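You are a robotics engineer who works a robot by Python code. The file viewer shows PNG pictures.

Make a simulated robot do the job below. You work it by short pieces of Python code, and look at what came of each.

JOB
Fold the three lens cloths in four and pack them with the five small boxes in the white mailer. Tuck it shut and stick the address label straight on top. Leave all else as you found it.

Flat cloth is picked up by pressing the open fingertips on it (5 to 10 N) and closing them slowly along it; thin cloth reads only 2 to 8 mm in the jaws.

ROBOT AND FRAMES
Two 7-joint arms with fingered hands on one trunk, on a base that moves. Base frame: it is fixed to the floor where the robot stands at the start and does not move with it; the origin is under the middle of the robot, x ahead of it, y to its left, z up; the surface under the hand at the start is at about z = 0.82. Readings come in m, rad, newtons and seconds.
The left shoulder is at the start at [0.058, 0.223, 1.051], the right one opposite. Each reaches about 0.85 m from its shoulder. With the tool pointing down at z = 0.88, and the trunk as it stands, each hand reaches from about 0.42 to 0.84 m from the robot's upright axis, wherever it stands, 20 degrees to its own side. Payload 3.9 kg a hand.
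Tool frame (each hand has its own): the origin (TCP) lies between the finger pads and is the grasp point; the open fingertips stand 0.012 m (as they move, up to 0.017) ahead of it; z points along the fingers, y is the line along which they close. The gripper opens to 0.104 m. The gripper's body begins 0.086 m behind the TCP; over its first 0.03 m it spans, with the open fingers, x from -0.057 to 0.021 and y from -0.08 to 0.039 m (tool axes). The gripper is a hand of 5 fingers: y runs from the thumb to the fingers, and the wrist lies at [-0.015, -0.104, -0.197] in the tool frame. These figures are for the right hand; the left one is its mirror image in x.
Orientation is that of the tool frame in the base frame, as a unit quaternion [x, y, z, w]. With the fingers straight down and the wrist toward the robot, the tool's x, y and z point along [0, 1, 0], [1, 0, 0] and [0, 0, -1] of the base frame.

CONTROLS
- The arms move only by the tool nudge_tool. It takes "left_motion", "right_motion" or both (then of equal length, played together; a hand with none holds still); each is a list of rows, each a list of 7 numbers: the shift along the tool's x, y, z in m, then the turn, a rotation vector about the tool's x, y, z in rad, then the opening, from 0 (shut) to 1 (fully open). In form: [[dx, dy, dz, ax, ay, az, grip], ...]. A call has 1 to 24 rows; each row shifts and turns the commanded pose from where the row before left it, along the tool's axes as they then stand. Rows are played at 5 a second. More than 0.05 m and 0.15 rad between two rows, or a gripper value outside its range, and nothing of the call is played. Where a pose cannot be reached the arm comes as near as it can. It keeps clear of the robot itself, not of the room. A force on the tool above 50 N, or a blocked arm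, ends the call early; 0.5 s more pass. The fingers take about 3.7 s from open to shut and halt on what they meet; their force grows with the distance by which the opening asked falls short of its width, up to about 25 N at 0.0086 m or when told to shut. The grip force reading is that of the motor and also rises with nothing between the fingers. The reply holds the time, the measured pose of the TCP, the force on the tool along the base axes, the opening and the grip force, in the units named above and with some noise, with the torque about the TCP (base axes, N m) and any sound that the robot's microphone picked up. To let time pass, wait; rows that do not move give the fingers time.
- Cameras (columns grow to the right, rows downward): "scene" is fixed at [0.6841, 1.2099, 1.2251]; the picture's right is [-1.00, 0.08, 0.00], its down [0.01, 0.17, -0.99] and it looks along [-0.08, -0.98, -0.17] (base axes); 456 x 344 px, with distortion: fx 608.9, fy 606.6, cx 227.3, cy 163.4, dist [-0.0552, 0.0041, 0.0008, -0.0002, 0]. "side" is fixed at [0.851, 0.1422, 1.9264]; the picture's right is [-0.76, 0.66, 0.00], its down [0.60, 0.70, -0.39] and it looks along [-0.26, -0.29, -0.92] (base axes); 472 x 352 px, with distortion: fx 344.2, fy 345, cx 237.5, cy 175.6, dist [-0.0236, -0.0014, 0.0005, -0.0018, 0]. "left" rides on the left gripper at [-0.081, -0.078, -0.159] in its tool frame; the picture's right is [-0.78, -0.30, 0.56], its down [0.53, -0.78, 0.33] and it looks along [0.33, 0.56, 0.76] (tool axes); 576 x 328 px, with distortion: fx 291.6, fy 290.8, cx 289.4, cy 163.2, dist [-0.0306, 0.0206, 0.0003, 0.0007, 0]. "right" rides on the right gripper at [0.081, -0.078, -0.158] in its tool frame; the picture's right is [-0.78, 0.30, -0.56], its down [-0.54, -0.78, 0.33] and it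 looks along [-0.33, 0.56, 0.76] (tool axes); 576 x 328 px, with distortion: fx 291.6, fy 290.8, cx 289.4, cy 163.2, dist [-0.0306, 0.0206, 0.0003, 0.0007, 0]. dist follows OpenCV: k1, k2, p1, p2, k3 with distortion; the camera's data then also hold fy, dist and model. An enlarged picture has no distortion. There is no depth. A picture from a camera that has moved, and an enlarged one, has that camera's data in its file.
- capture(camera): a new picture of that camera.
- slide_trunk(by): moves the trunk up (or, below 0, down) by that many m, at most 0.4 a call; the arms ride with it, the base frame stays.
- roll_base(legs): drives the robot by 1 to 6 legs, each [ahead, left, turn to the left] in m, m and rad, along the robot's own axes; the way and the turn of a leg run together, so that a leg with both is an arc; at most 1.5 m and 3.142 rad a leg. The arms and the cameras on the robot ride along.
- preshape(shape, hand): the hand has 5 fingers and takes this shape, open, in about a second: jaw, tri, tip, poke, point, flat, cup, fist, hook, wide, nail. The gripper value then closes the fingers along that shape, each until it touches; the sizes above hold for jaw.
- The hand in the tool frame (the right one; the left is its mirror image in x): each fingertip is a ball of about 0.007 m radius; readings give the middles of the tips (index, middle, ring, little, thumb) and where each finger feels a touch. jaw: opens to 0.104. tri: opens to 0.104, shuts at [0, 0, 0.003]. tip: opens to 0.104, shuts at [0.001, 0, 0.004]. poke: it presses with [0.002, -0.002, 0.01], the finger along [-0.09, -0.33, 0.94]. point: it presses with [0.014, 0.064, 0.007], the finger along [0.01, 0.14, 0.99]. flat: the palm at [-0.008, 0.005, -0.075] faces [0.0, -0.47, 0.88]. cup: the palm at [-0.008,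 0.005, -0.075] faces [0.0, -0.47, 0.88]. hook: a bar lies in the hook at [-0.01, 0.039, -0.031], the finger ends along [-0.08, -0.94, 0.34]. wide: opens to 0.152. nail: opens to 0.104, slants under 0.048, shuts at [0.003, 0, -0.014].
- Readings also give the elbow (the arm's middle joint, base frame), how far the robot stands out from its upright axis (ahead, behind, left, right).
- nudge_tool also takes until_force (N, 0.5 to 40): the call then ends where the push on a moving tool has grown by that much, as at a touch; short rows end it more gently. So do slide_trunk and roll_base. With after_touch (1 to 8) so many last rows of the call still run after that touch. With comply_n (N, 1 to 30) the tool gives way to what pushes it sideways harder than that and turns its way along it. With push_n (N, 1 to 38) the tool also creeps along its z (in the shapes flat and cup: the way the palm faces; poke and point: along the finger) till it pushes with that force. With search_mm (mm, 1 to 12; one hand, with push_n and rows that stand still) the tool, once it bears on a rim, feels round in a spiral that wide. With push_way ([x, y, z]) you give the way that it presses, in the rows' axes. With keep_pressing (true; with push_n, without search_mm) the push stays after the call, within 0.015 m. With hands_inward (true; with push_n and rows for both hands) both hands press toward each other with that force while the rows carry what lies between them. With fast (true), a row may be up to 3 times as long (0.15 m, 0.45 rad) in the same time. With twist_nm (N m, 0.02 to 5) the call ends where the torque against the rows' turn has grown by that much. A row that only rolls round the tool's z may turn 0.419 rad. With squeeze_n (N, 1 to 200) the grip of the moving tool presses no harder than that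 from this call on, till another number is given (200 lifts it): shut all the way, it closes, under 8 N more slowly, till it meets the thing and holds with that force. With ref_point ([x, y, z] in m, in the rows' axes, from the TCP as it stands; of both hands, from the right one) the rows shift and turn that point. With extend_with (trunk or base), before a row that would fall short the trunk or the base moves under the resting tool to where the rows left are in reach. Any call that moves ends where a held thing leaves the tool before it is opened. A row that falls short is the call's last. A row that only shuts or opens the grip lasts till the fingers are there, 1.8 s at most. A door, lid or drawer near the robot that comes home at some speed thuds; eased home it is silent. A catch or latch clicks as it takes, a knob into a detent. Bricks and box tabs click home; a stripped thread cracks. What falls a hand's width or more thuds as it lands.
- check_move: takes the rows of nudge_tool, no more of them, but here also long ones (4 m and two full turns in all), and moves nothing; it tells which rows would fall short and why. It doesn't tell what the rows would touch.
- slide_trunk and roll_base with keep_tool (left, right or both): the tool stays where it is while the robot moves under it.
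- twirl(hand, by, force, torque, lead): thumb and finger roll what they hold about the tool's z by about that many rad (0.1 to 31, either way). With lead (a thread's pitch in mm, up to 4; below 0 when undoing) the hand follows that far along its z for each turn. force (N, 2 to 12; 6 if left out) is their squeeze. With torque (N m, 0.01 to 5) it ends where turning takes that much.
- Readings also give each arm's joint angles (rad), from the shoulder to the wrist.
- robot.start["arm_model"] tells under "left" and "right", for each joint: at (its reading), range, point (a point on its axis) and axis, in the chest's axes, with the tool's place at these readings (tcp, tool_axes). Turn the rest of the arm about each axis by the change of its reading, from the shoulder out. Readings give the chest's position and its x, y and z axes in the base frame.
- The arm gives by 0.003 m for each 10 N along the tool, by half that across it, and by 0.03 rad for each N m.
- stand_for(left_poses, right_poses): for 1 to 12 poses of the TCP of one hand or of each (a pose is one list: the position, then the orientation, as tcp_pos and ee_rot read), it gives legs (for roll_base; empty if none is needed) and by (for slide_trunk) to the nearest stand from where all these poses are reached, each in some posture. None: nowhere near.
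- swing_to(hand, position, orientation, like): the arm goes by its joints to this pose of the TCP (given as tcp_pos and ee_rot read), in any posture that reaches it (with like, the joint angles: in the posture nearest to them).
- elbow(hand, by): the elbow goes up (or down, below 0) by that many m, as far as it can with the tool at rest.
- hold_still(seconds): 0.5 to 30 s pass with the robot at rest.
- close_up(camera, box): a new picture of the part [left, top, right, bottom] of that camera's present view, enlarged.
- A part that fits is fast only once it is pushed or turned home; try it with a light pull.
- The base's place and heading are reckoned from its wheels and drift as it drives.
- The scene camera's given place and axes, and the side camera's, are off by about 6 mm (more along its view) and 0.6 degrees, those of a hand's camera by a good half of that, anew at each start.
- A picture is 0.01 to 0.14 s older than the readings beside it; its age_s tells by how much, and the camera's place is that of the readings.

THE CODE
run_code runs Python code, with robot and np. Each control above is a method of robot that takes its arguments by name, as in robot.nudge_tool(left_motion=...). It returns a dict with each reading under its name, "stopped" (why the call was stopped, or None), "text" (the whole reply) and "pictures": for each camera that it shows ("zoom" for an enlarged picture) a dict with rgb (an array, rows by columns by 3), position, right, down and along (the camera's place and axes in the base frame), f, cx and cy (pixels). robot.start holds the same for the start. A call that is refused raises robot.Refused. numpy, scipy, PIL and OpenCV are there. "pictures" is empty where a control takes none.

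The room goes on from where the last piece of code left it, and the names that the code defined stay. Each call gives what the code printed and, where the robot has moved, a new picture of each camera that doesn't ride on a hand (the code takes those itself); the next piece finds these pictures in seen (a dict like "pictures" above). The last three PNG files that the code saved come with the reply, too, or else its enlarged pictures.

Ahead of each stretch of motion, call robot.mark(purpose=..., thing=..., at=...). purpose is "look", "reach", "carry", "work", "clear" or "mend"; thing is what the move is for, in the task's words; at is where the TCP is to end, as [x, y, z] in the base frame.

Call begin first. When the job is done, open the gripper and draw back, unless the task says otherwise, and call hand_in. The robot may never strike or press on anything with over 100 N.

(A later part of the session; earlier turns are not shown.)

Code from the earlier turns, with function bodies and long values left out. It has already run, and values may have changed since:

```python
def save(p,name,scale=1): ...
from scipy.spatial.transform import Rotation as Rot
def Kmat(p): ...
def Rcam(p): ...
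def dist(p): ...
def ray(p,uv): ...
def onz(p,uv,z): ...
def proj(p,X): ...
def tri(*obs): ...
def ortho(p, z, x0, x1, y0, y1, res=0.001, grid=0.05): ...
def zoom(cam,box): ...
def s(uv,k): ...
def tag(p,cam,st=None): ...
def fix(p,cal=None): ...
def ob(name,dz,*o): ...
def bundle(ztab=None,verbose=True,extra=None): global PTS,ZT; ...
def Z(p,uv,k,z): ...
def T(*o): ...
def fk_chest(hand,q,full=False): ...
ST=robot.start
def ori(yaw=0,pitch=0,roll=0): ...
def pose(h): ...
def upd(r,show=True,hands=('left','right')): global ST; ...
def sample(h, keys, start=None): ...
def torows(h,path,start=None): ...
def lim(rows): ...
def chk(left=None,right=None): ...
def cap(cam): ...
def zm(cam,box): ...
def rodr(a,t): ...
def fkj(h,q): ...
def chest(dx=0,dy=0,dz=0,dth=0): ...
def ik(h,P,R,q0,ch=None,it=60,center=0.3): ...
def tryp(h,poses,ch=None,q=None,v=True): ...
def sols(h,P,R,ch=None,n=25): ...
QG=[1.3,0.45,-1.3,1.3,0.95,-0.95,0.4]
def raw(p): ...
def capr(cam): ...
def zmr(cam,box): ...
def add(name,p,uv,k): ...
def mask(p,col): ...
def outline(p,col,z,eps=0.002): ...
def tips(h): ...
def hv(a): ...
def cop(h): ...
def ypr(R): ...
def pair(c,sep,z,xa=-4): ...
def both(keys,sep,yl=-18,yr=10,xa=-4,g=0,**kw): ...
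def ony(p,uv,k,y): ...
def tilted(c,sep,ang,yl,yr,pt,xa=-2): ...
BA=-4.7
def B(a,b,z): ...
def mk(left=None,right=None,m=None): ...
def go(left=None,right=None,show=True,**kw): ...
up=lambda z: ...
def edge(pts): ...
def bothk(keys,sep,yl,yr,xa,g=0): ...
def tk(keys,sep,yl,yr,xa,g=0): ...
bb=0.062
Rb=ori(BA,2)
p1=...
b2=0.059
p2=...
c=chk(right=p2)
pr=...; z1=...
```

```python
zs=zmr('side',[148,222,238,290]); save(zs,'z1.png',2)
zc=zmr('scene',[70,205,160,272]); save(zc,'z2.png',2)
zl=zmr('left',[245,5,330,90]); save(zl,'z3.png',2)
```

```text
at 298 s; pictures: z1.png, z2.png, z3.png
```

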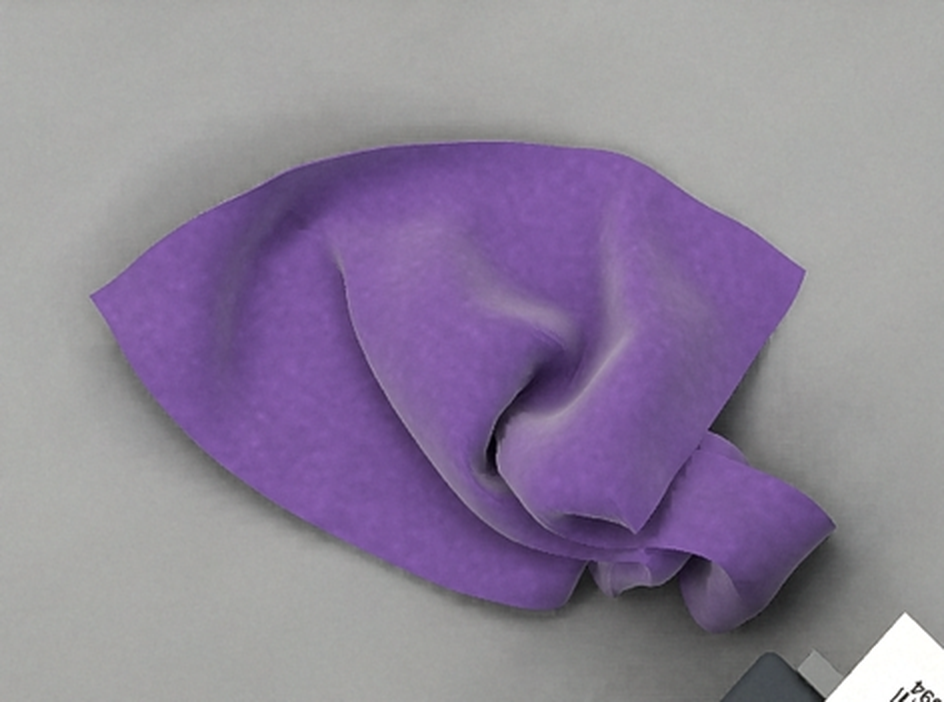

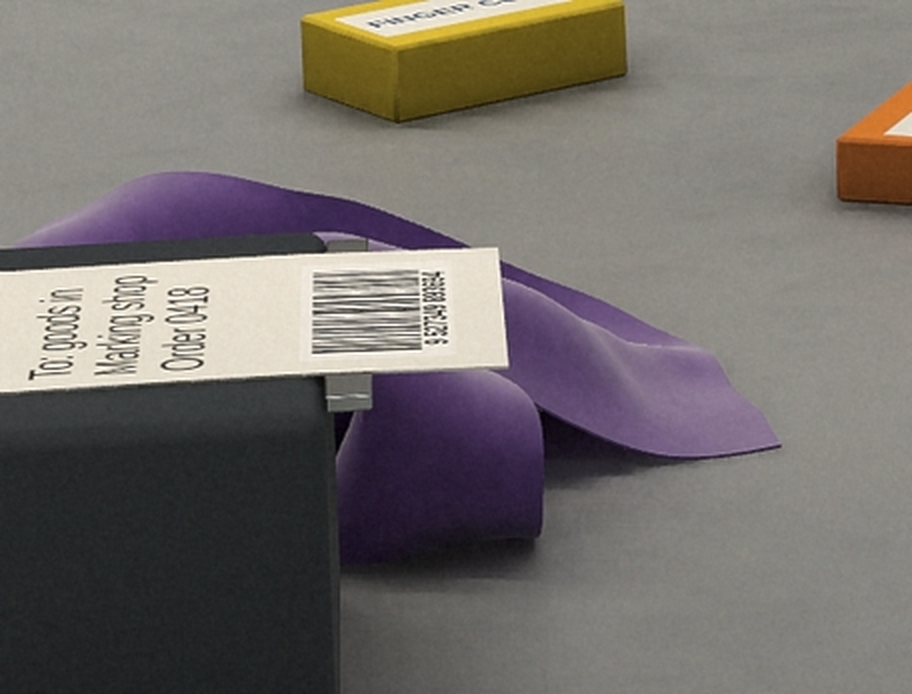

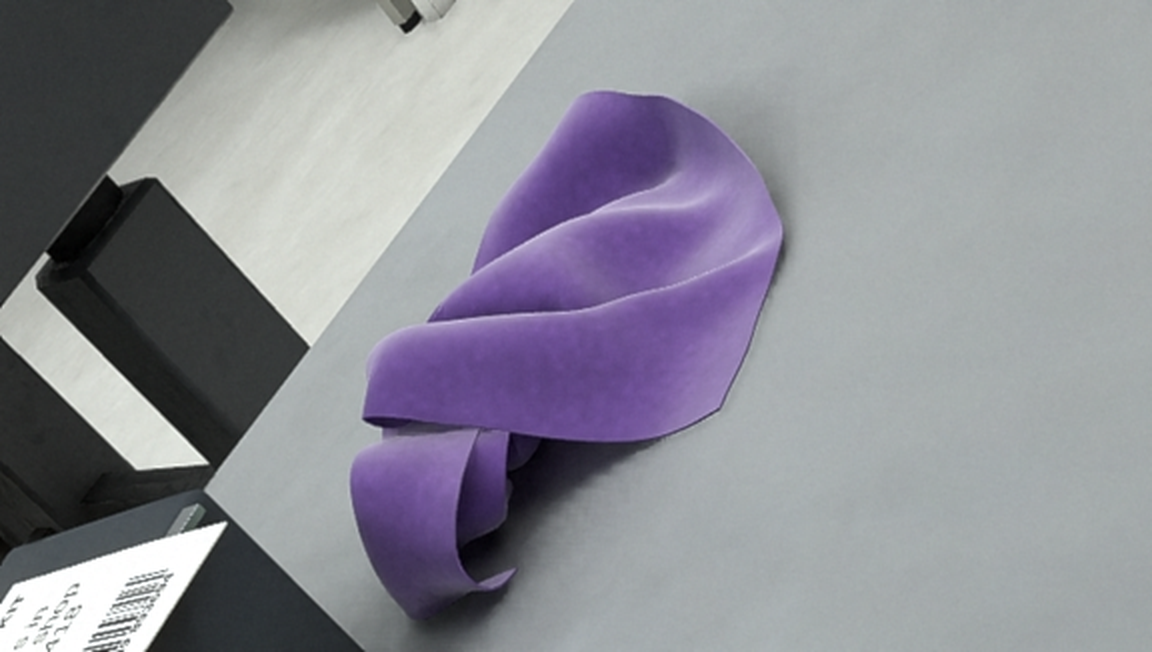

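```python
print('A',T((zs,(805,271),2),(zc,(780,446),2),(zl,(720,409),2)))
print('kink',T((zs,(628,155),2),(zc,(712,353),2),(zl,(782,235),2)))
print('c3',T((zs,(835,527),2),(zl,(478,430),2)))
print('p',T((zs,(636,532),2),(zl,(364,417),2)))
for z in (0.822,0.835,0.85): print(z,Z(zs,(91,296),2,z),Z(zs,(290,172),2,z),Z(zs,(450,141),2,z))
zc2=zmr('scene',[45,205,135,272]); save(zc2,'z2.png',2)
save(ortho(fix(zs),0.83,0.70,1.0,-0.25,0.08,0.0004),'o.png')
pr=capr('right'); save(pr,'r.png',2)
```

```text
A (array([ 0.7512, -0.0409,  0.8203]), [0.0007, 0.0023, 0.0022])
kink (array([ 0.7698, -0.1049,  0.8225]), [0.0006, 0.0037, 0.0034])
c3 (array([0.789 , 0.0147, 0.8612]), [0.0149, 0.0149])
p (array([ 0.8411, -0.0072,  0.8683]), [0.0004, 0.0004])
0.822 [ 0.9244 -0.1796  0.822 ] [ 0.8543 -0.1705  0.822 ] [ 0.81   -0.1456  0.822 ]
0.835 [ 0.9236 -0.1758  0.835 ] [ 0.8543 -0.1669  0.835 ] [ 0.8106 -0.1422  0.835 ]
0.85 [ 0.9227 -0.1715  0.85  ] [ 0.8543 -0.1627  0.85  ] [ 0.8112 -0.1383  0.85  ]
at 298 s; pictures: z2.png, o.png, r.png
```

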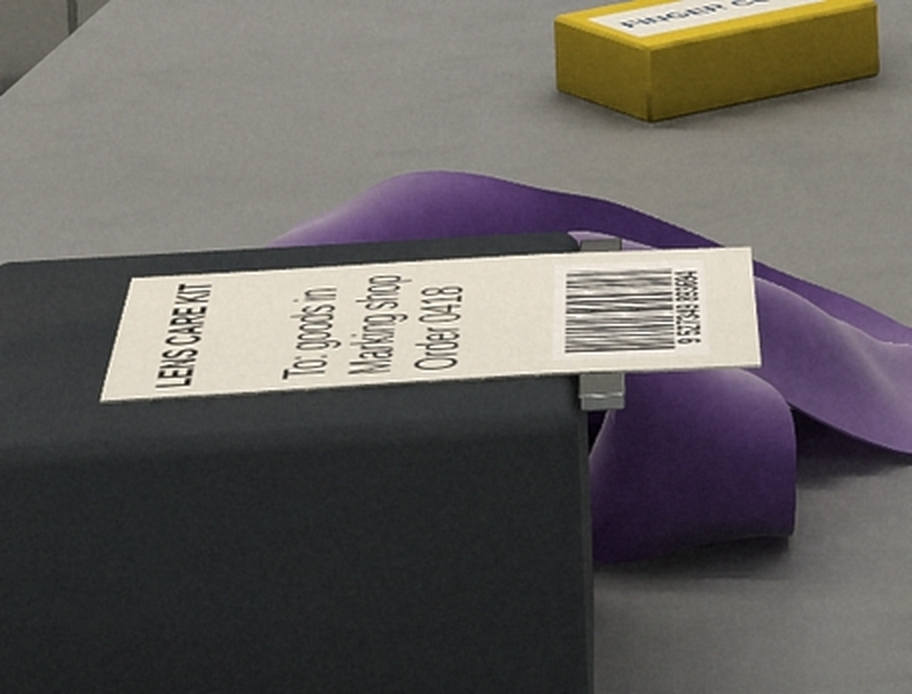

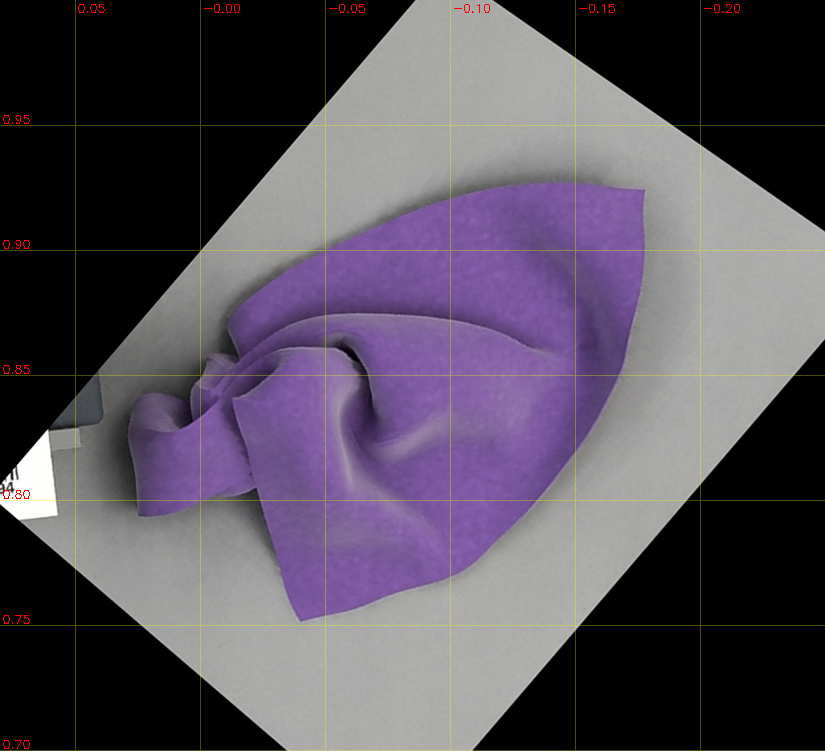

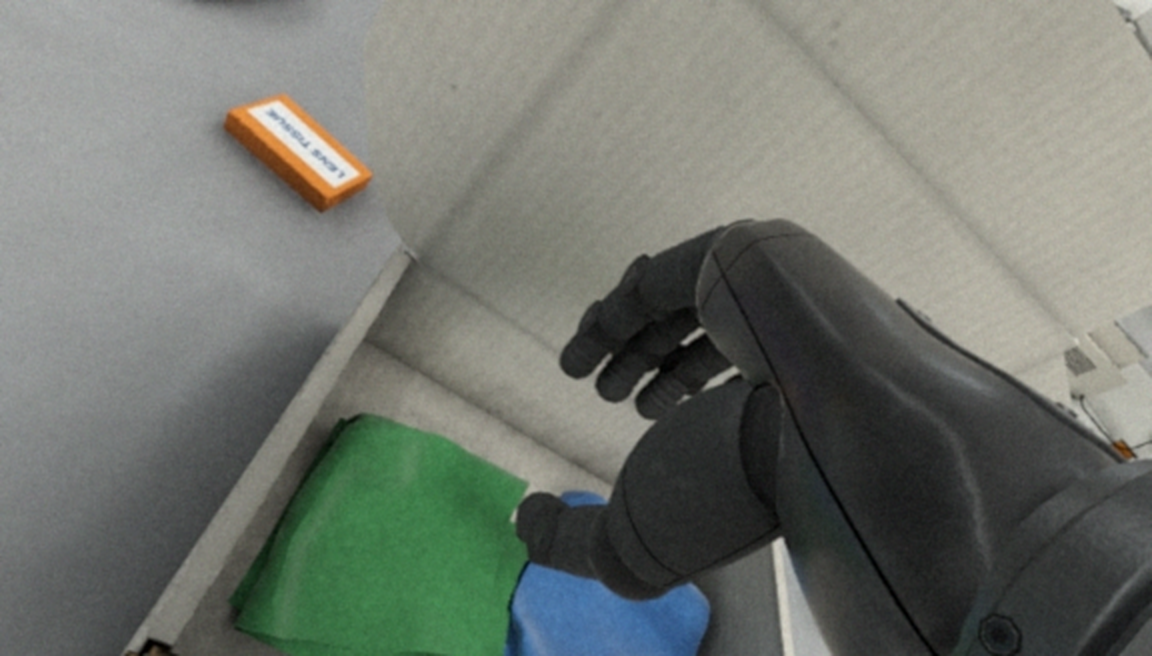

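```python
print(ST['trunk travel left (down, up)'],ST['chest position'],ST['left_joint angles'],ST['right_joint angles'])
for uv in [(440,172),(330,215),(620,200)]: print(ony(zc2,uv,2,-0.162),ony(zc2,uv,2,-0.15))
```

```text
[-0.365, 0.027] [-0.0288, 0.0006, 1.2509] [0.431, 1.339, -0.768, 2.037, 1.34, -0.471, -0.138] [0.227, 0.274, 0.431, 1.998, -2.728, 1.415, 2.943]
[ 0.8892 -0.162   0.8472] [ 0.8874 -0.15    0.8505]
[ 0.9142 -0.162   0.8377] [ 0.9122 -0.15    0.8411]
[ 0.849  -0.162   0.8396] [ 0.8475 -0.15    0.843 ]
at 298 s; pictures: none, as the robot has not moved
```

```python
for dz,dx in [(-0.08,0.022),(-0.12,0.032),(-0.16,0.04),(-0.2,0.047)]:
    ch=chest(dx,0,dz); print('dz',dz)
    tryp('left',[(np.array([0.762,-0.058,0.833]),ori(12,1)),(np.array([0.56,0.02,0.845]),ori(12,3))],ch,q=[0.876,0.237,-0.733,1.44,0.44,-1.161,0.377])
    tryp('right',[(np.array([0.50,-0.17,0.98]),ori(30,10)),(np.array([0.70,-0.10,0.845]),ori(70,10))],ch,q=QG)
def jpath(h,q0,q1,ch=None,n=10):
    C,c=ch or chest()
    for t in np.linspace(0,1,n+1):
        p,r,J,pts=fkj(h,np.array(q0)*(1-t)+t*np.array(q1)); print(round(t,1),np.round(C@p+c,3),'wrist',np.round(C@pts[5]+c,2),'elbow',np.round(C@pts[3]+c,2),'z',np.round((C@r)[:,2],2))
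q1,e,m,pts=ik('right',np.array([0.45,-0.2,1.0]),ori(30,15),QG); print(q1,e,m)
jpath('right',ST['right_joint angles'],q1)
```

```text
dz -0.08
left [ 0.762 -0.058  0.833] err 0.069 marg 0.00 [ 1.31 -0.4  -0.88  0.03  0.19 -0.85  0.93] elbow [0.32 0.08 1.11]
left [0.56  0.02  0.845] err 1.121 marg 0.00 [ 2.97 -0.4  -1.44  0.03  0.08  2.01  2.7 ] elbow [0.08 0.08 1.46]
right [ 0.5  -0.17  0.98] err 0.000 marg 0.45 [ 1.2   1.02 -1.16  2.07  1.03 -1.01  0.56] elbow [ 0.21 -0.49  1.11]
right [ 0.7   -0.1    0.845] err 0.022 marg 0.00 [ 1.32  0.03 -1.04  0.03  1.89 -1.15 -1.51] elbow [ 0.35 -0.21  1.1 ]
dz -0.12
left [ 0.762 -0.058  0.833] err 0.058 marg 0.00 [ 1.37 -0.4  -0.87  0.03  0.24 -0.91  0.89] elbow [0.34 0.08 1.09]
left [0.56  0.02  0.845] err 0.929 marg 0.00 [ 2.97 -0.2   0.54  0.03  1.57  2.01  3.  ] elbow [0.08 0.17 1.45]
right [ 0.5  -0.17  0.98] err 0.000 marg 0.41 [ 1.28  1.03 -1.13  2.1   1.12 -1.09  0.57] elbow [ 0.22 -0.49  1.09]
right [ 0.7   -0.1    0.845] err 0.002 marg 0.10 [ 1.37  0.07 -1.03  0.13  1.84 -1.19 -1.4 ] elbow [ 0.37 -0.23  1.07]
dz -0.16
left [ 0.762 -0.058  0.833] err 0.052 marg 0.00 [ 1.44 -0.4  -0.88  0.03  0.31 -0.97  0.86] elbow [0.35 0.08 1.06]
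left [0.56  0.02  0.845] err 1.403 marg 0.00 [ 2.26  2.57  1.71  0.03  1.84 -2.01 -3.  ] elbow [-0.17  0.39  0.91]
right [ 0.5  -0.17  0.98] err 0.000 marg 0.40 [ 1.38  1.03 -1.1   2.11  1.21 -1.17  0.57] elbow [ 0.23 -0.49  1.06]
right [ 0.7   -0.1    0.845] err 0.000 marg 0.47 [ 1.34  0.22 -1.02  0.5   1.76 -1.19 -1.16] elbow [ 0.37 -0.28  1.03]
dz -0.2
left [ 0.762 -0.058  0.833] err 0.048 marg 0.00 [ 1.51 -0.4  -0.9   0.03  0.37 -1.03  0.83] elbow [0.35 0.08 1.04]
left [0.56  0.02  0.845] err 1.099 marg 0.00 [ 2.97  2.57  1.54  0.03  2.59 -2.01 -3.  ] elbow [0.01 0.38 0.77]
right [ 0.5  -0.17  0.98] err 0.000 marg 0.41 [ 1.48  1.02 -1.08  2.1   1.3  -1.25  0.57] elbow [ 0.24 -0.49  1.04]
right [ 0.7   -0.1    0.845] err 0.000 marg 0.61 [ 1.37  0.29 -1.04  0.65  1.75 -1.22 -1.03] elbow [ 0.37 -0.3   1.  ]
[ 0.9616  1.187  -1.1741  2.158   0.8088 -0.7375  0.628 ] 2.1360870734610632e-16 0.35523042528077875
0.0 [ 0.473 -0.402  0.976] wrist [ 0.32 -0.4   1.14] elbow [ 0.1  -0.32  0.95] z [ 0.26 -0.02 -0.96]
0.1 [ 0.524 -0.31   1.062] wrist [ 0.34 -0.38  1.17] elbow [ 0.12 -0.34  0.97] z [ 0.55  0.08 -0.83]
0.2 [ 0.528 -0.219  1.141] wrist [ 0.35 -0.35  1.2 ] elbow [ 0.14 -0.37  0.99] z [ 0.72  0.28 -0.64]
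0.3 [ 0.503 -0.147  1.205] wrist [ 0.36 -0.32  1.21] elbow [ 0.15 -0.39  1.01] z [ 0.74  0.51 -0.43]
0.4 [ 0.474 -0.103  1.253] wrist [ 0.36 -0.29  1.22] elbow [ 0.16 -0.41  1.03] z [ 0.7   0.67 -0.26]
0.5 [ 0.461 -0.084  1.281] wrist [ 0.36 -0.28  1.22] elbow [ 0.17 -0.44  1.06] z [ 0.66  0.73 -0.16]
0.6 [ 0.471 -0.082  1.282] wrist [ 0.36 -0.26  1.22] elbow [ 0.17 -0.46  1.08] z [ 0.67  0.72 -0.16]
0.7 [ 0.495 -0.092  1.249] wrist [ 0.35 -0.26  1.21] elbow [ 0.16 -0.47  1.11] z [ 0.71  0.65 -0.28]
0.8 [ 0.513 -0.115  1.181] wrist [ 0.35 -0.26  1.19] elbow [ 0.16 -0.49  1.13] z [ 0.68  0.51 -0.52]
0.9 [ 0.503 -0.152  1.09 ] wrist [ 0.34 -0.27  1.18] elbow [ 0.15 -0.51  1.15] z [ 0.53  0.33 -0.78]
1.0 [ 0.45 -0.2   1.  ] wrist [ 0.33 -0.29  1.16] elbow [ 0.13 -0.52  1.18] z [ 0.22  0.13 -0.97]
at 298 s; pictures: none, as the robot has not moved
```

```python
qL=[0.876,0.237,-0.733,1.44,0.44,-1.161,0.377]
for d,dz,dx in [(0,-0.2,0.047),(0,-0.26,0.055),(0.12,0,0),(0.15,0,0),(0.18,0,0)]:
    ch=chest(dx+d,0,dz); print('drive',d,'dz',dz)
    for P,R in [(np.array([0.762,-0.047,0.833]),ori(-27,1)),(np.array([0.762,-0.058,0.833]),ori(12,1))]:
        tryp('left',[(P,R)],ch,q=qL)
q=Rot.from_matrix(ori(-27,1)).as_quat().tolist()
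print(robot.stand_for(left_poses=[[0.762,-0.047,0.833]+q])['text'])
q=Rot.from_matrix(ori(12,1)).as_quat().tolist()
print(robot.stand_for(left_poses=[[0.762,-0.058,0.833]+q])['text'])
pl=capr('left'); save(pl,'l.png',2)
```

```text
drive 0 dz -0.2
left [ 0.762 -0.047  0.833] err 0.020 marg 0.00 [ 1.51 -0.32 -0.86  0.03  0.92 -0.87 -0.16] elbow [0.36 0.11 1.05]
left [ 0.762 -0.058  0.833] err 0.048 marg 0.00 [ 1.51 -0.4  -0.9   0.03  0.37 -1.03  0.83] elbow [0.35 0.08 1.04]
drive 0 dz -0.26
left [ 0.762 -0.047  0.833] err 0.012 marg 0.00 [ 1.62 -0.32 -0.85  0.03  0.94 -0.97 -0.15] elbow [0.37 0.11 1.02]
left [ 0.762 -0.058  0.833] err 0.046 marg 0.00 [ 1.62 -0.4  -0.91  0.03  0.46 -1.12  0.78] elbow [0.36 0.08 1.02]
drive 0.12 dz 0
left [ 0.762 -0.047  0.833] err 0.000 marg 0.26 [ 1.07 -0.14 -1.07  0.48  0.76 -0.7   0.14] elbow [0.42 0.16 1.1 ]
left [ 0.762 -0.058  0.833] err 0.042 marg 0.00 [ 1.17 -0.4  -1.29  0.03  0.48 -0.77  1.07] elbow [0.4  0.08 1.14]
drive 0.15 dz 0
left [ 0.762 -0.047  0.833] err 0.000 marg 0.38 [ 0.97 -0.02 -1.06  0.8   0.6  -0.83  0.32] elbow [0.44 0.2  1.07]
left [ 0.762 -0.058  0.833] err 0.000 marg 0.19 [ 1.06 -0.21 -1.29  0.61  0.33 -1.08  1.25] elbow [0.44 0.14 1.1 ]
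drive 0.18 dz 0
left [ 0.762 -0.047  0.833] err 0.000 marg 0.45 [ 0.89  0.05 -1.06  1.02  0.51 -0.92  0.41] elbow [0.45 0.22 1.05]
left [ 0.762 -0.058  0.833] err 0.000 marg 0.27 [ 0.96 -0.13 -1.2   0.86  0.2  -1.22  1.27] elbow [0.46 0.16 1.07]
legs: [[0.15, 0.0, 0.0]]
by: -0.2
legs: [[0.15, -0.075, 0.0]]
by: -0.2
at 298 s; pictures: scene, side, l.png
```

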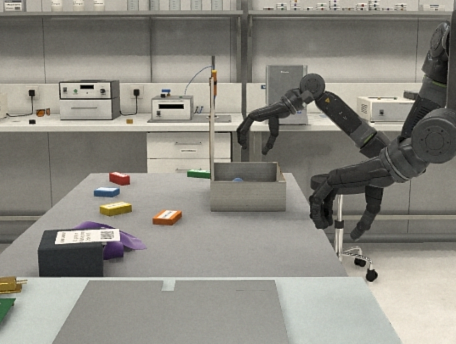

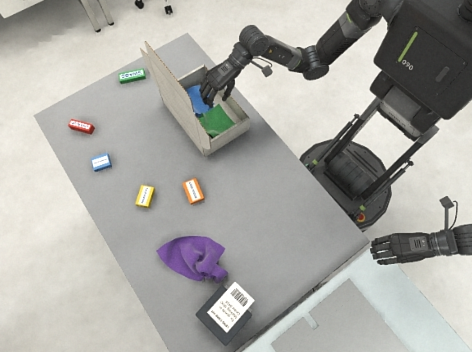

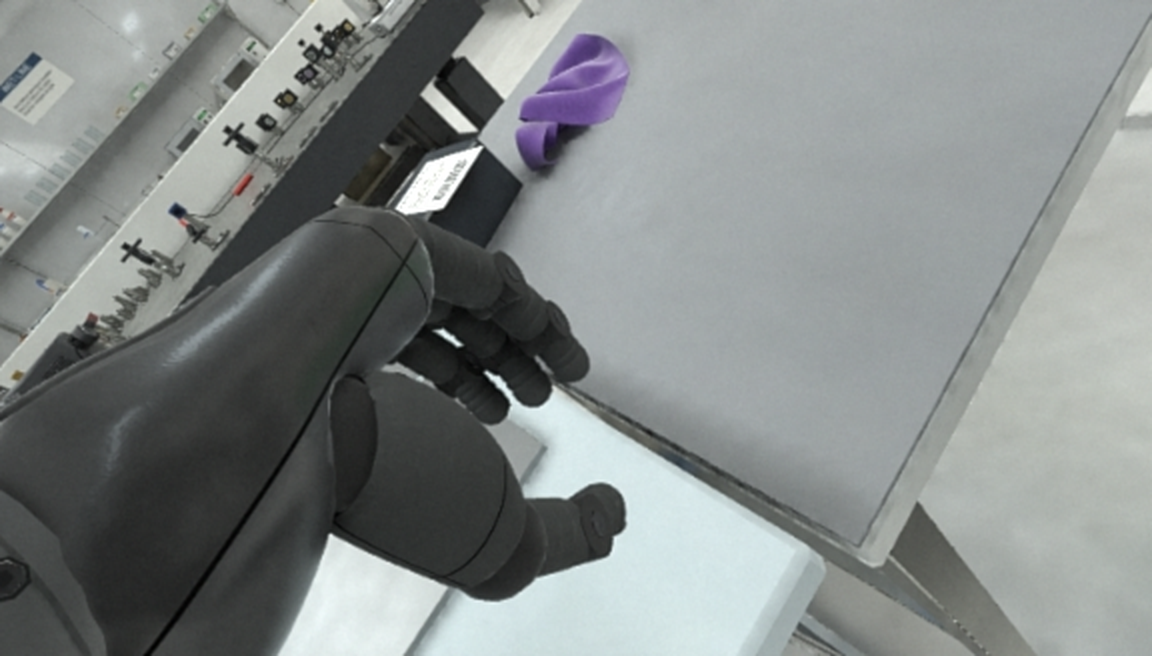

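```python
for P,R in [(np.array([0.35,-0.14,1.0]),ori(50,10)),(np.array([0.33,-0.16,0.99]),ori(60,15))]:
    q1,e,m,pts=ik('right',P,R,QG); print(q1,e,m)
    jpath('right',ST['right_joint angles'],q1)
ch=chest(0.17,-0.05,0)
tryp('left',[(np.array([0.762,-0.058,0.833]),ori(12,1)),(np.array([0.762,-0.05,0.833]),ori(-5,1))],ch,q=qL)
tryp('left',[(np.array([0.48,0.04,0.845]),ori(-5,10))],q=qL)
tryp('right',[(np.array([0.64,-0.09,0.845]),ori(65,15)),(np.array([0.62,-0.09,0.845]),ori(75,35))],q=QG)
```

```text
[ 0.9939  1.1985 -1.2337  2.3715  1.0066 -0.7875  0.3786] 2.33160127308014e-16 0.14177470251999402
0.0 [ 0.473 -0.402  0.976] wrist [ 0.32 -0.4   1.14] elbow [ 0.1  -0.32  0.95] z [ 0.26 -0.02 -0.96]
0.1 [ 0.523 -0.302  1.072] wrist [ 0.34 -0.37  1.18] elbow [ 0.12 -0.35  0.97] z [ 0.58  0.08 -0.81]
0.2 [ 0.517 -0.202  1.159] wrist [ 0.35 -0.34  1.2 ] elbow [ 0.14 -0.37  0.99] z [ 0.75  0.31 -0.59]
0.3 [ 0.478 -0.125  1.227] wrist [ 0.35 -0.31  1.22] elbow [ 0.15 -0.39  1.01] z [ 0.75  0.55 -0.37]
0.4 [ 0.436 -0.079  1.276] wrist [ 0.34 -0.28  1.23] elbow [ 0.16 -0.42  1.03] z [ 0.67  0.72 -0.19]
0.5 [ 0.413 -0.058  1.304] wrist [ 0.34 -0.26  1.23] elbow [ 0.17 -0.44  1.06] z [ 0.61  0.78 -0.09]
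0.6 [ 0.418 -0.051  1.301] wrist [ 0.33 -0.24  1.23] elbow [ 0.17 -0.46  1.08] z [ 0.62  0.77 -0.11]
0.7 [ 0.437 -0.052  1.261] wrist [ 0.32 -0.24  1.22] elbow [ 0.17 -0.48  1.11] z [ 0.66  0.71 -0.27]
0.8 [ 0.446 -0.065  1.183] wrist [ 0.3  -0.24  1.21] elbow [ 0.16 -0.49  1.14] z [ 0.62  0.57 -0.54]
0.9 [ 0.421 -0.095  1.086] wrist [ 0.29 -0.24  1.19] elbow [ 0.15 -0.51  1.16] z [ 0.43  0.37 -0.82]
1.0 [ 0.35 -0.14  1.  ] wrist [ 0.27 -0.25  1.18] elbow [ 0.13 -0.52  1.18] z [ 0.11  0.13 -0.98]
[ 0.9263  1.3487 -1.2618  2.337   1.3365 -0.5283 -0.1145] 2.557216182114003e-16 0.17622842614185696
0.0 [ 0.473 -0.402  0.976] wrist [ 0.32 -0.4   1.14] elbow [ 0.1  -0.32  0.95] z [ 0.26 -0.02 -0.96]
0.1 [ 0.517 -0.301  1.065] wrist [ 0.34 -0.37  1.18] elbow [ 0.12 -0.35  0.97] z [ 0.56  0.07 -0.83]
0.2 [ 0.508 -0.2    1.142] wrist [ 0.34 -0.34  1.2 ] elbow [ 0.13 -0.38  0.99] z [ 0.72  0.3  -0.62]
0.3 [ 0.467 -0.124  1.202] wrist [ 0.35 -0.31  1.22] elbow [ 0.14 -0.41  1.01] z [ 0.72  0.55 -0.42]
0.4 [ 0.423 -0.08   1.245] wrist [ 0.34 -0.29  1.22] elbow [ 0.15 -0.43  1.04] z [ 0.64  0.73 -0.24]
0.5 [ 0.402 -0.063  1.27 ] wrist [ 0.34 -0.27  1.22] elbow [ 0.15 -0.45  1.07] z [ 0.59  0.8  -0.14]
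0.6 [ 0.408 -0.06   1.267] wrist [ 0.33 -0.26  1.21] elbow [ 0.15 -0.48  1.1 ] z [ 0.61  0.78 -0.15]
0.7 [ 0.427 -0.068  1.226] wrist [ 0.32 -0.26  1.2 ] elbow [ 0.14 -0.5   1.12] z [ 0.65  0.69 -0.31]
0.8 [ 0.433 -0.089  1.151] wrist [ 0.3  -0.27  1.18] elbow [ 0.13 -0.51  1.15] z [ 0.61  0.55 -0.56]
0.9 [ 0.403 -0.122  1.062] wrist [ 0.29 -0.28  1.17] elbow [ 0.11 -0.53  1.18] z [ 0.43  0.38 -0.82]
1.0 [ 0.33 -0.16  0.99] wrist [ 0.27 -0.3   1.15] elbow [ 0.09 -0.54  1.2 ] z [ 0.13  0.22 -0.97]
left [ 0.762 -0.058  0.833] err 0.000 marg 0.37 [ 0.88 -0.03 -1.04  0.98  0.12 -1.23  1.14] elbow [0.44 0.15 1.05]
left [ 0.762 -0.05   0.833] err 0.000 marg 0.51 [ 0.91  0.1  -1.13  1.08  0.33 -1.06  0.9 ] elbow [0.44 0.19 1.06]
left [0.48  0.04  0.845] err 0.000 marg 0.70 [ 0.47  0.3  -0.92  1.75 -0.07 -1.25  0.91] elbow [0.16 0.31 0.97]
right [ 0.64  -0.09   0.845] err 0.000 marg 0.31 [ 1.07  0.15 -0.9   0.35  1.82 -0.95 -1.45] elbow [ 0.3  -0.26  1.11]
right [ 0.62  -0.09   0.845] err 0.020 marg 0.00 [ 1.07  0.1  -0.62  0.03  2.03 -1.28 -1.99] elbow [ 0.31 -0.24  1.11]
at 298 s; pictures: none, as the robot has not moved
```

```python
robot.mark(purpose='clear',thing='white mailer',at=[0.35,-0.14,1.02])
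Pq=np.array([0.35,-0.14,1.02]);Rq=ori(50,18)
q1,e,m,pts=ik('right',Pq,Rq,QG); print(q1,m)
path=[(4,np.array([0.40,-0.31,1.03]),ori(5,28),0.4)]
c=chk(right=path)
if 'every row is in reach' in c['text']:
    r=go(right=path); print(ST['right_joint angles']); jpath('right',ST['right_joint angles'],q1)
    try:
        r=upd(robot.swing_to(hand='right',position=Pq.tolist(),orientation=Rot.from_matrix(Rq).as_quat().tolist(),like=q1.tolist())); print(ST['right_joint angles'])
    except robot.Refused as e: print('refused',e)
```

```text
[ 0.9385  1.288  -1.1999  2.4109  0.9557 -0.6107  0.3958] 0.10238128490743392
  rows right 4 max step 0.032 turn 0.069
every row is in reach
right fingertips at the last pose, as now bent (base frame): [[0.425, -0.302, 1.039], [0.427, -0.319, 1.04], [0.427, -0.335, 1.043], [0.424, -0.352, 1.054], [0.376, -0.314, 1.014]]
t 299.2 stopped: None
  > right joints allow a turn about the tool's z of: [0.175, -5.411]
   right [ 0.3995 -0.3102  1.0301] F [-0.6, -0.1, 0.2] w 0.0423 gf 0.0
[0.024, 0.113, 0.482, 2.435, -2.58, 1.431, 2.875]
0.0 [ 0.399 -0.31   1.03 ] wrist [ 0.22 -0.34  1.16] elbow [ 0.03 -0.27  0.93] z [ 0.46  0.04 -0.89]
0.1 [ 0.425 -0.211  1.117] wrist [ 0.24 -0.32  1.18] elbow [ 0.06 -0.3   0.94] z [ 0.69  0.22 -0.69]
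0.2 [ 0.399 -0.122  1.189] wrist [ 0.25 -0.29  1.21] elbow [ 0.09 -0.34  0.95] z [ 0.75  0.48 -0.46]
0.3 [ 0.35  -0.063  1.242] wrist [ 0.26 -0.27  1.22] elbow [ 0.11 -0.37  0.98] z [ 0.64  0.72 -0.26]
0.4 [ 0.306 -0.033  1.279] wrist [ 0.27 -0.25  1.23] elbow [ 0.13 -0.4   1.  ] z [ 0.5   0.86 -0.12]
0.5 [ 0.291 -0.022  1.301] wrist [ 0.27 -0.23  1.23] elbow [ 0.14 -0.43  1.03] z [ 0.41  0.91 -0.05]
0.6 [ 0.307 -0.018  1.299] wrist [ 0.27 -0.22  1.22] elbow [ 0.15 -0.45  1.07] z [ 0.42  0.9  -0.07]
0.7 [ 0.343 -0.02   1.264] wrist [ 0.27 -0.22  1.21] elbow [ 0.15 -0.48  1.1 ] z [ 0.49  0.84 -0.22]
0.8 [ 0.377 -0.038  1.195] wrist [ 0.27 -0.23  1.2 ] elbow [ 0.14 -0.5   1.13] z [ 0.52  0.71 -0.48]
0.9 [ 0.384 -0.079  1.105] wrist [ 0.26 -0.25  1.19] elbow [ 0.12 -0.52  1.16] z [ 0.43  0.49 -0.76]
1.0 [ 0.349 -0.14   1.02 ] wrist [ 0.26 -0.27  1.17] elbow [ 0.1  -0.53  1.19] z [ 0.2   0.24 -0.95]
t 304.8 stopped: None
   left [0.4187 0.27   0.9497] F [-0.5, 0.1, -0.6] w 0.0358 gf 0.2
   right [ 0.3503 -0.1399  1.0202] F [0.1, 0.0, 0.3] w 0.0423 gf 0.2
[0.897, 1.281, -1.148, 2.414, 0.955, -0.632, 0.391]
at 305 s; pictures: scene, side
```

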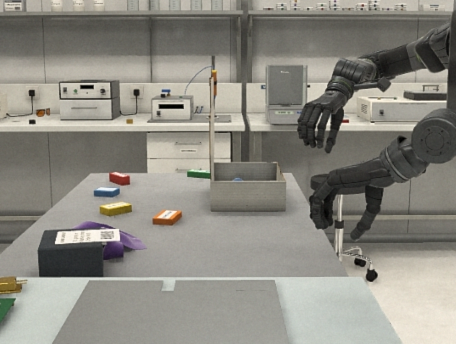

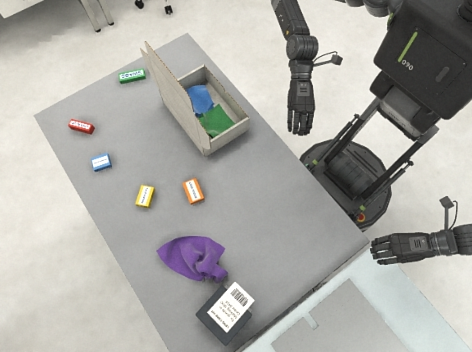

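```python
zs0=zmr('side',[140,40,260,165]); save(zs0,'z1.png',2)
save(ortho(fix(zs0),0.901,0.34,0.64,-0.68,-0.28,0.0004),'o.png')
```

```text
at 305 s; pictures: z1.png, o.png
```

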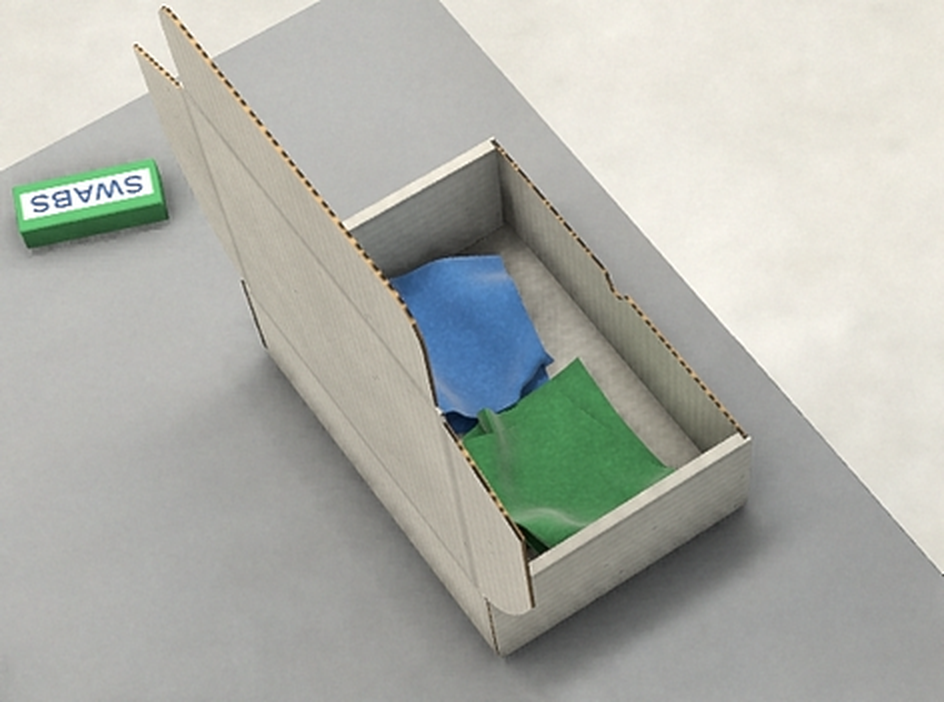

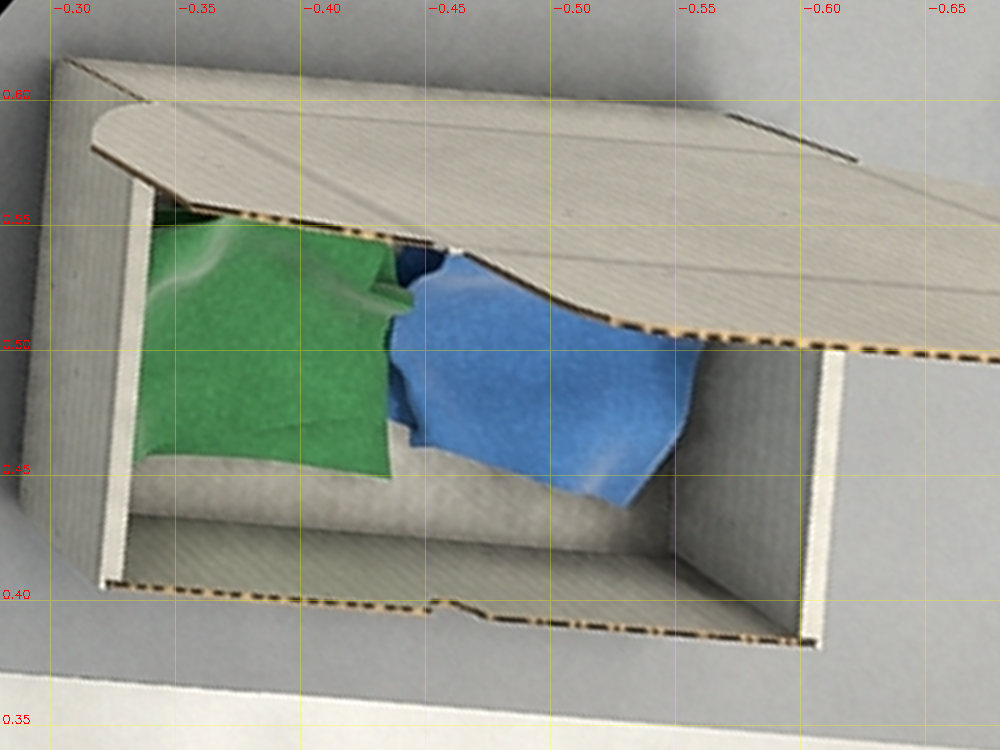

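```python
robot.mark(purpose='reach',thing='purple lens cloth',at=[0.762,-0.056,0.835])
r=upd(robot.roll_base(legs=[[0.17,-0.05,0.0]])); print(r['text'])
pl=capr('left');pr=capr('right')
save(np.vstack([pl['rgb'],pr['rgb']]),'h.png',1.6)
```

```text
t 306.8 stopped: None
   left [0.5928 0.2194 0.9492] F [-0.5, 0.2, -0.2] w 0.0358 gf 0.1
   right [ 0.5233 -0.1897  1.0196] F [-0.1, 0.0, 0.1] w 0.0423 gf 0.0
time: 306.8
left_tcp_pos: [0.5928, 0.2194, 0.9492]
left_ee_rot: [0.898, 0.419, 0.056, 0.121]
left_ft_force: [-0.5, 0.2, -0.2]
left_moment: [-0.04, -0.07, 0.05]
left_grip_width: 0.0358
left_grasp_force: 0.1
left_shape: jaw
left_fingertips: [[-0.0064, 0.0251, 0.0046], [0.0116, 0.025, 0.004], [0.0283, 0.026, -0.0002], [0.0429, 0.0266, -0.0122], [0.0014, -0.0262, 0.0033]]
left_joint angles: [0.433, 1.339, -0.766, 2.037, 1.342, -0.473, -0.138]
left_elbow: [0.235, 0.4901, 1.176]
right_tcp_pos: [0.5233, -0.1897, 1.0196]
right_ee_rot: [0.34, 0.927, 0.145, 0.053]
right_ft_force: [-0.1, 0.0, 0.1]
right_moment: [0.0, 0.01, 0.0]
right_grip_width: 0.0423
right_grasp_force: 0.0
right_shape: jaw
right_fingertips: [[0.0052, 0.0282, 0.004], [-0.0104, 0.0278, 0.0036], [-0.0269, 0.0283, -0.0001], [-0.0427, 0.0296, -0.0114], [-0.0005, -0.0277, 0.0032]]
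right_joint angles: [0.899, 1.279, -1.148, 2.412, 0.962, -0.632, 0.389]
right_elbow: [0.274, -0.581, 1.187]
trunk travel left (down, up): [-0.364, 0.027]
robot x, y, heading: [0.1754, -0.0506, -0.003]
stands out: [0.48, 0.32, 0.61, 0.6]
chest position: [0.1445, -0.0489, 1.2503]
chest axes: [[1.0, -0.0029, -0.0047], [0.0029, 1.0, 0.0001], [0.0047, -0.0001, 1.0]]
at 307 s; pictures: scene, side, h.png
```

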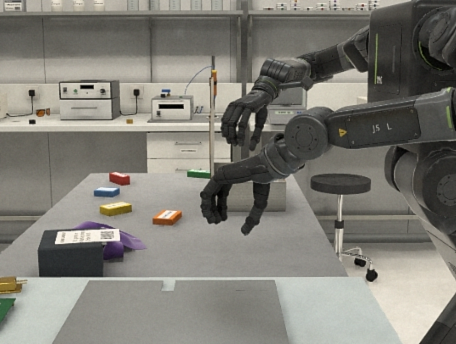

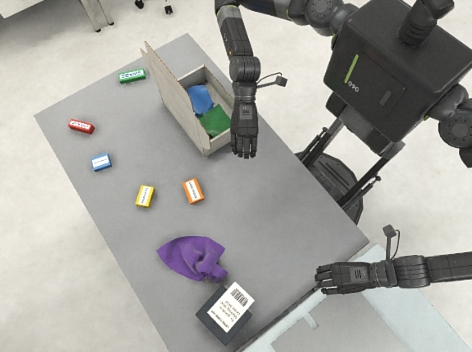

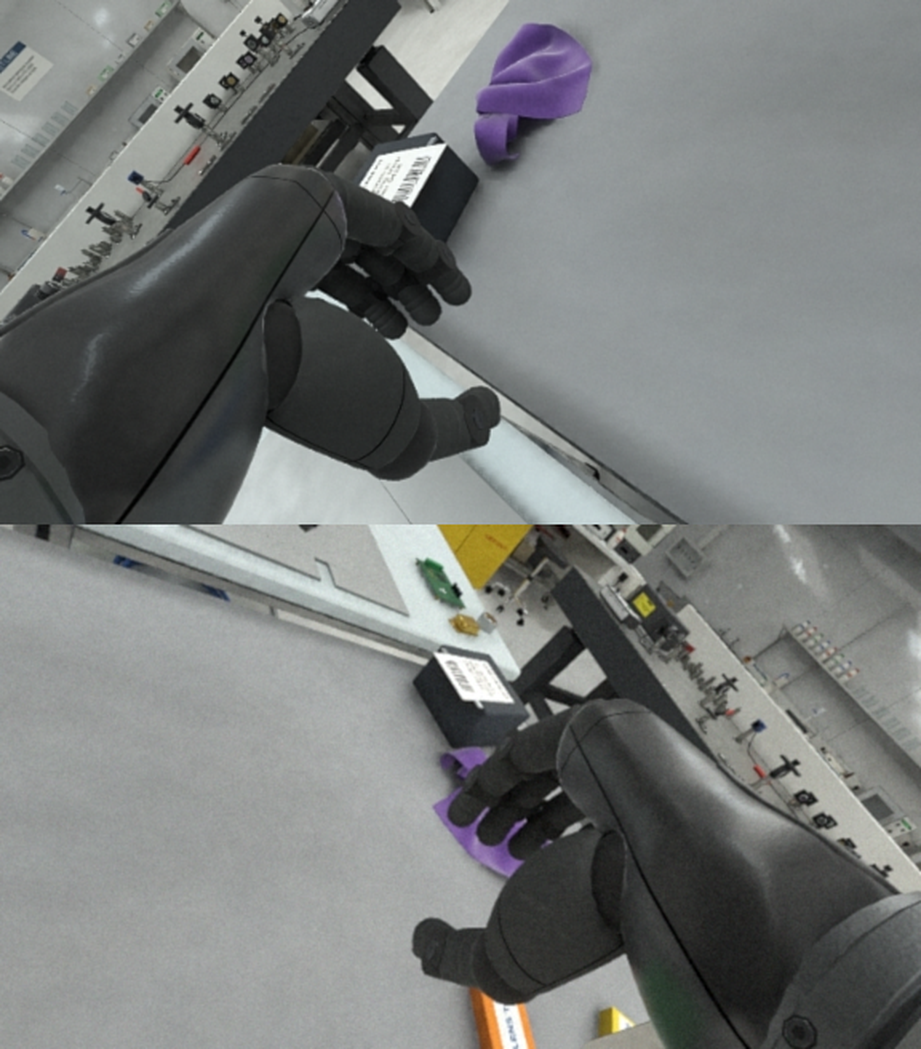

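```python
PA=np.array([0.769,-0.058,0.8365]); ya=10
L=[(5,np.array([0.69,0.04,0.935]),ori(-8,8),0.3),(4,PA+[-0.012,0.004,0.04],ori(ya,3),0.27)]
c=chk(L)
if 'every row is in reach' in c['text']:
    r=go(L); print(ST['left_joint angles'])
    pl=capr('left'); save(pl,'l.png',2)
    save(np.hstack([ortho(fix(pl),0.822,0.70,0.86,-0.14,0.02,0.00025,0.02),ortho(fix(zs),0.822,0.70,0.86,-0.14,0.02,0.00025,0.02)]),'o.png')
```

```text
rows left 9 max step 0.046 turn 0.114
every row is in reach
left fingertips at the last pose, as now bent (base frame): [[0.783, -0.055, 0.875], [0.78, -0.039, 0.875], [0.777, -0.022, 0.879], [0.775, -0.007, 0.891], [0.731, -0.057, 0.873]]
t 309.3 stopped: None
  > left joints allow a turn about the tool's z of: [1.745, -0.873]
   left [ 0.7565 -0.0541  0.8768] F [-0.5, -0.5, -0.4] w 0.0277 gf 0.0
[0.819, 0.002, -0.909, 1.197, 0.026, -1.361, 1.031]
at 309 s; pictures: scene, side, l.png, o.png
```

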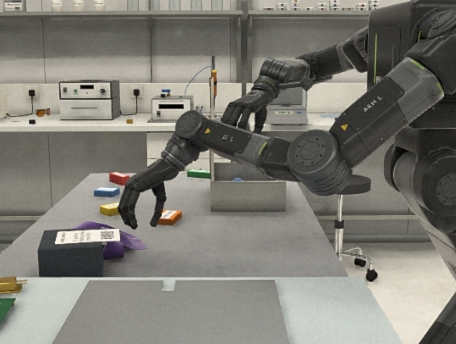

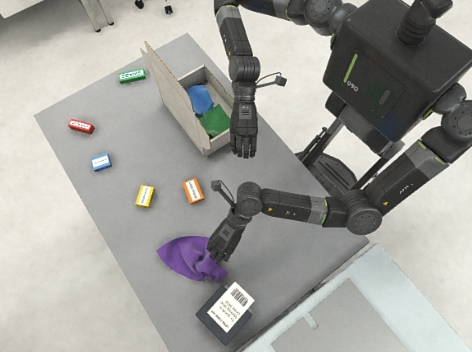

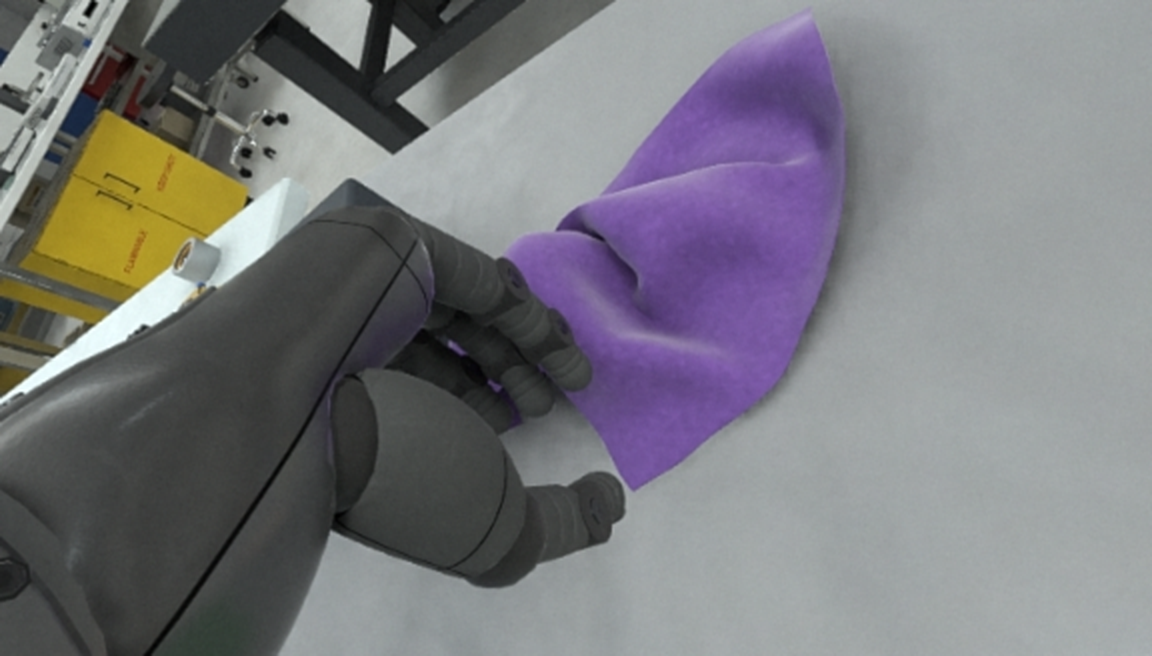

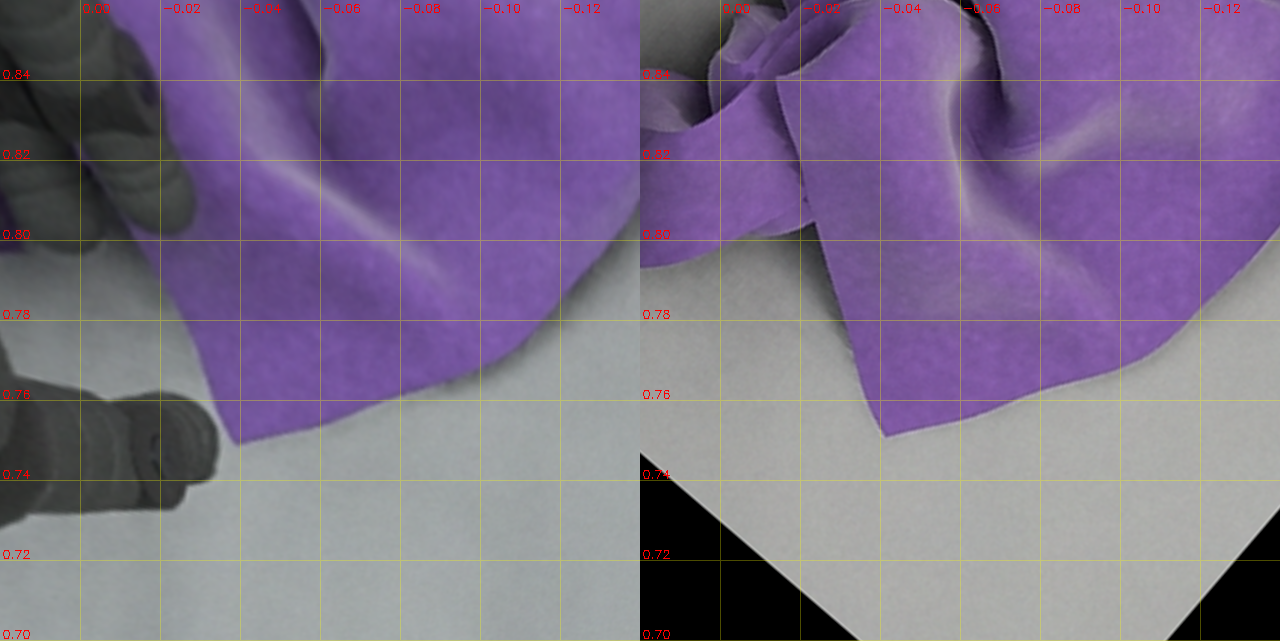

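```python
PA=np.array([0.7655,-0.0555,0.8365])
r=go([(4,PA,ori(ya,1.0),0.27)])
r=go([(5,None,None,0.27)],push_n=6)
print(cop('left'),ypr(pose('left')[1]),tips('left'))
z4=zmr('left',[220,150,380,290]); save(z4,'z4.png',1.6)
z1=zmr('scene',[100,215,170,268]); save(z1,'z1.png',2)
```

```text
t 311.3 stopped: None
  > left joints allow a turn about the tool's z of: [1.571, -0.698]
   left [ 0.7659 -0.0562  0.8376] F [-0.3, -0.1, -0.3] w 0.0277 gf 0.0
t 312.5 stopped: None
  > left_touch: [-, -, -, -, [-0.0033, -0.0246, 0.0117]]
  > left joints allow a turn about the tool's z of: [1.571, -0.698]
   left [ 0.7658 -0.0562  0.8338] F [-1.2, 0.2, 6.6] w 0.0279 gf 0.1
   off target left [-0.0001  0.     -0.0038] 0.003
[-0.0013 -0.012   0.0118] [ 9.98  0.87 -0.32] [[ 0.7876 -0.0583  0.8302]
 [ 0.7843 -0.0417  0.8303]
 [ 0.7832 -0.0243  0.8334]
 [ 0.7822 -0.0098  0.8459]
 [ 0.744  -0.0605  0.8304]]
at 313 s; pictures: scene, side, z4.png, z1.png
```

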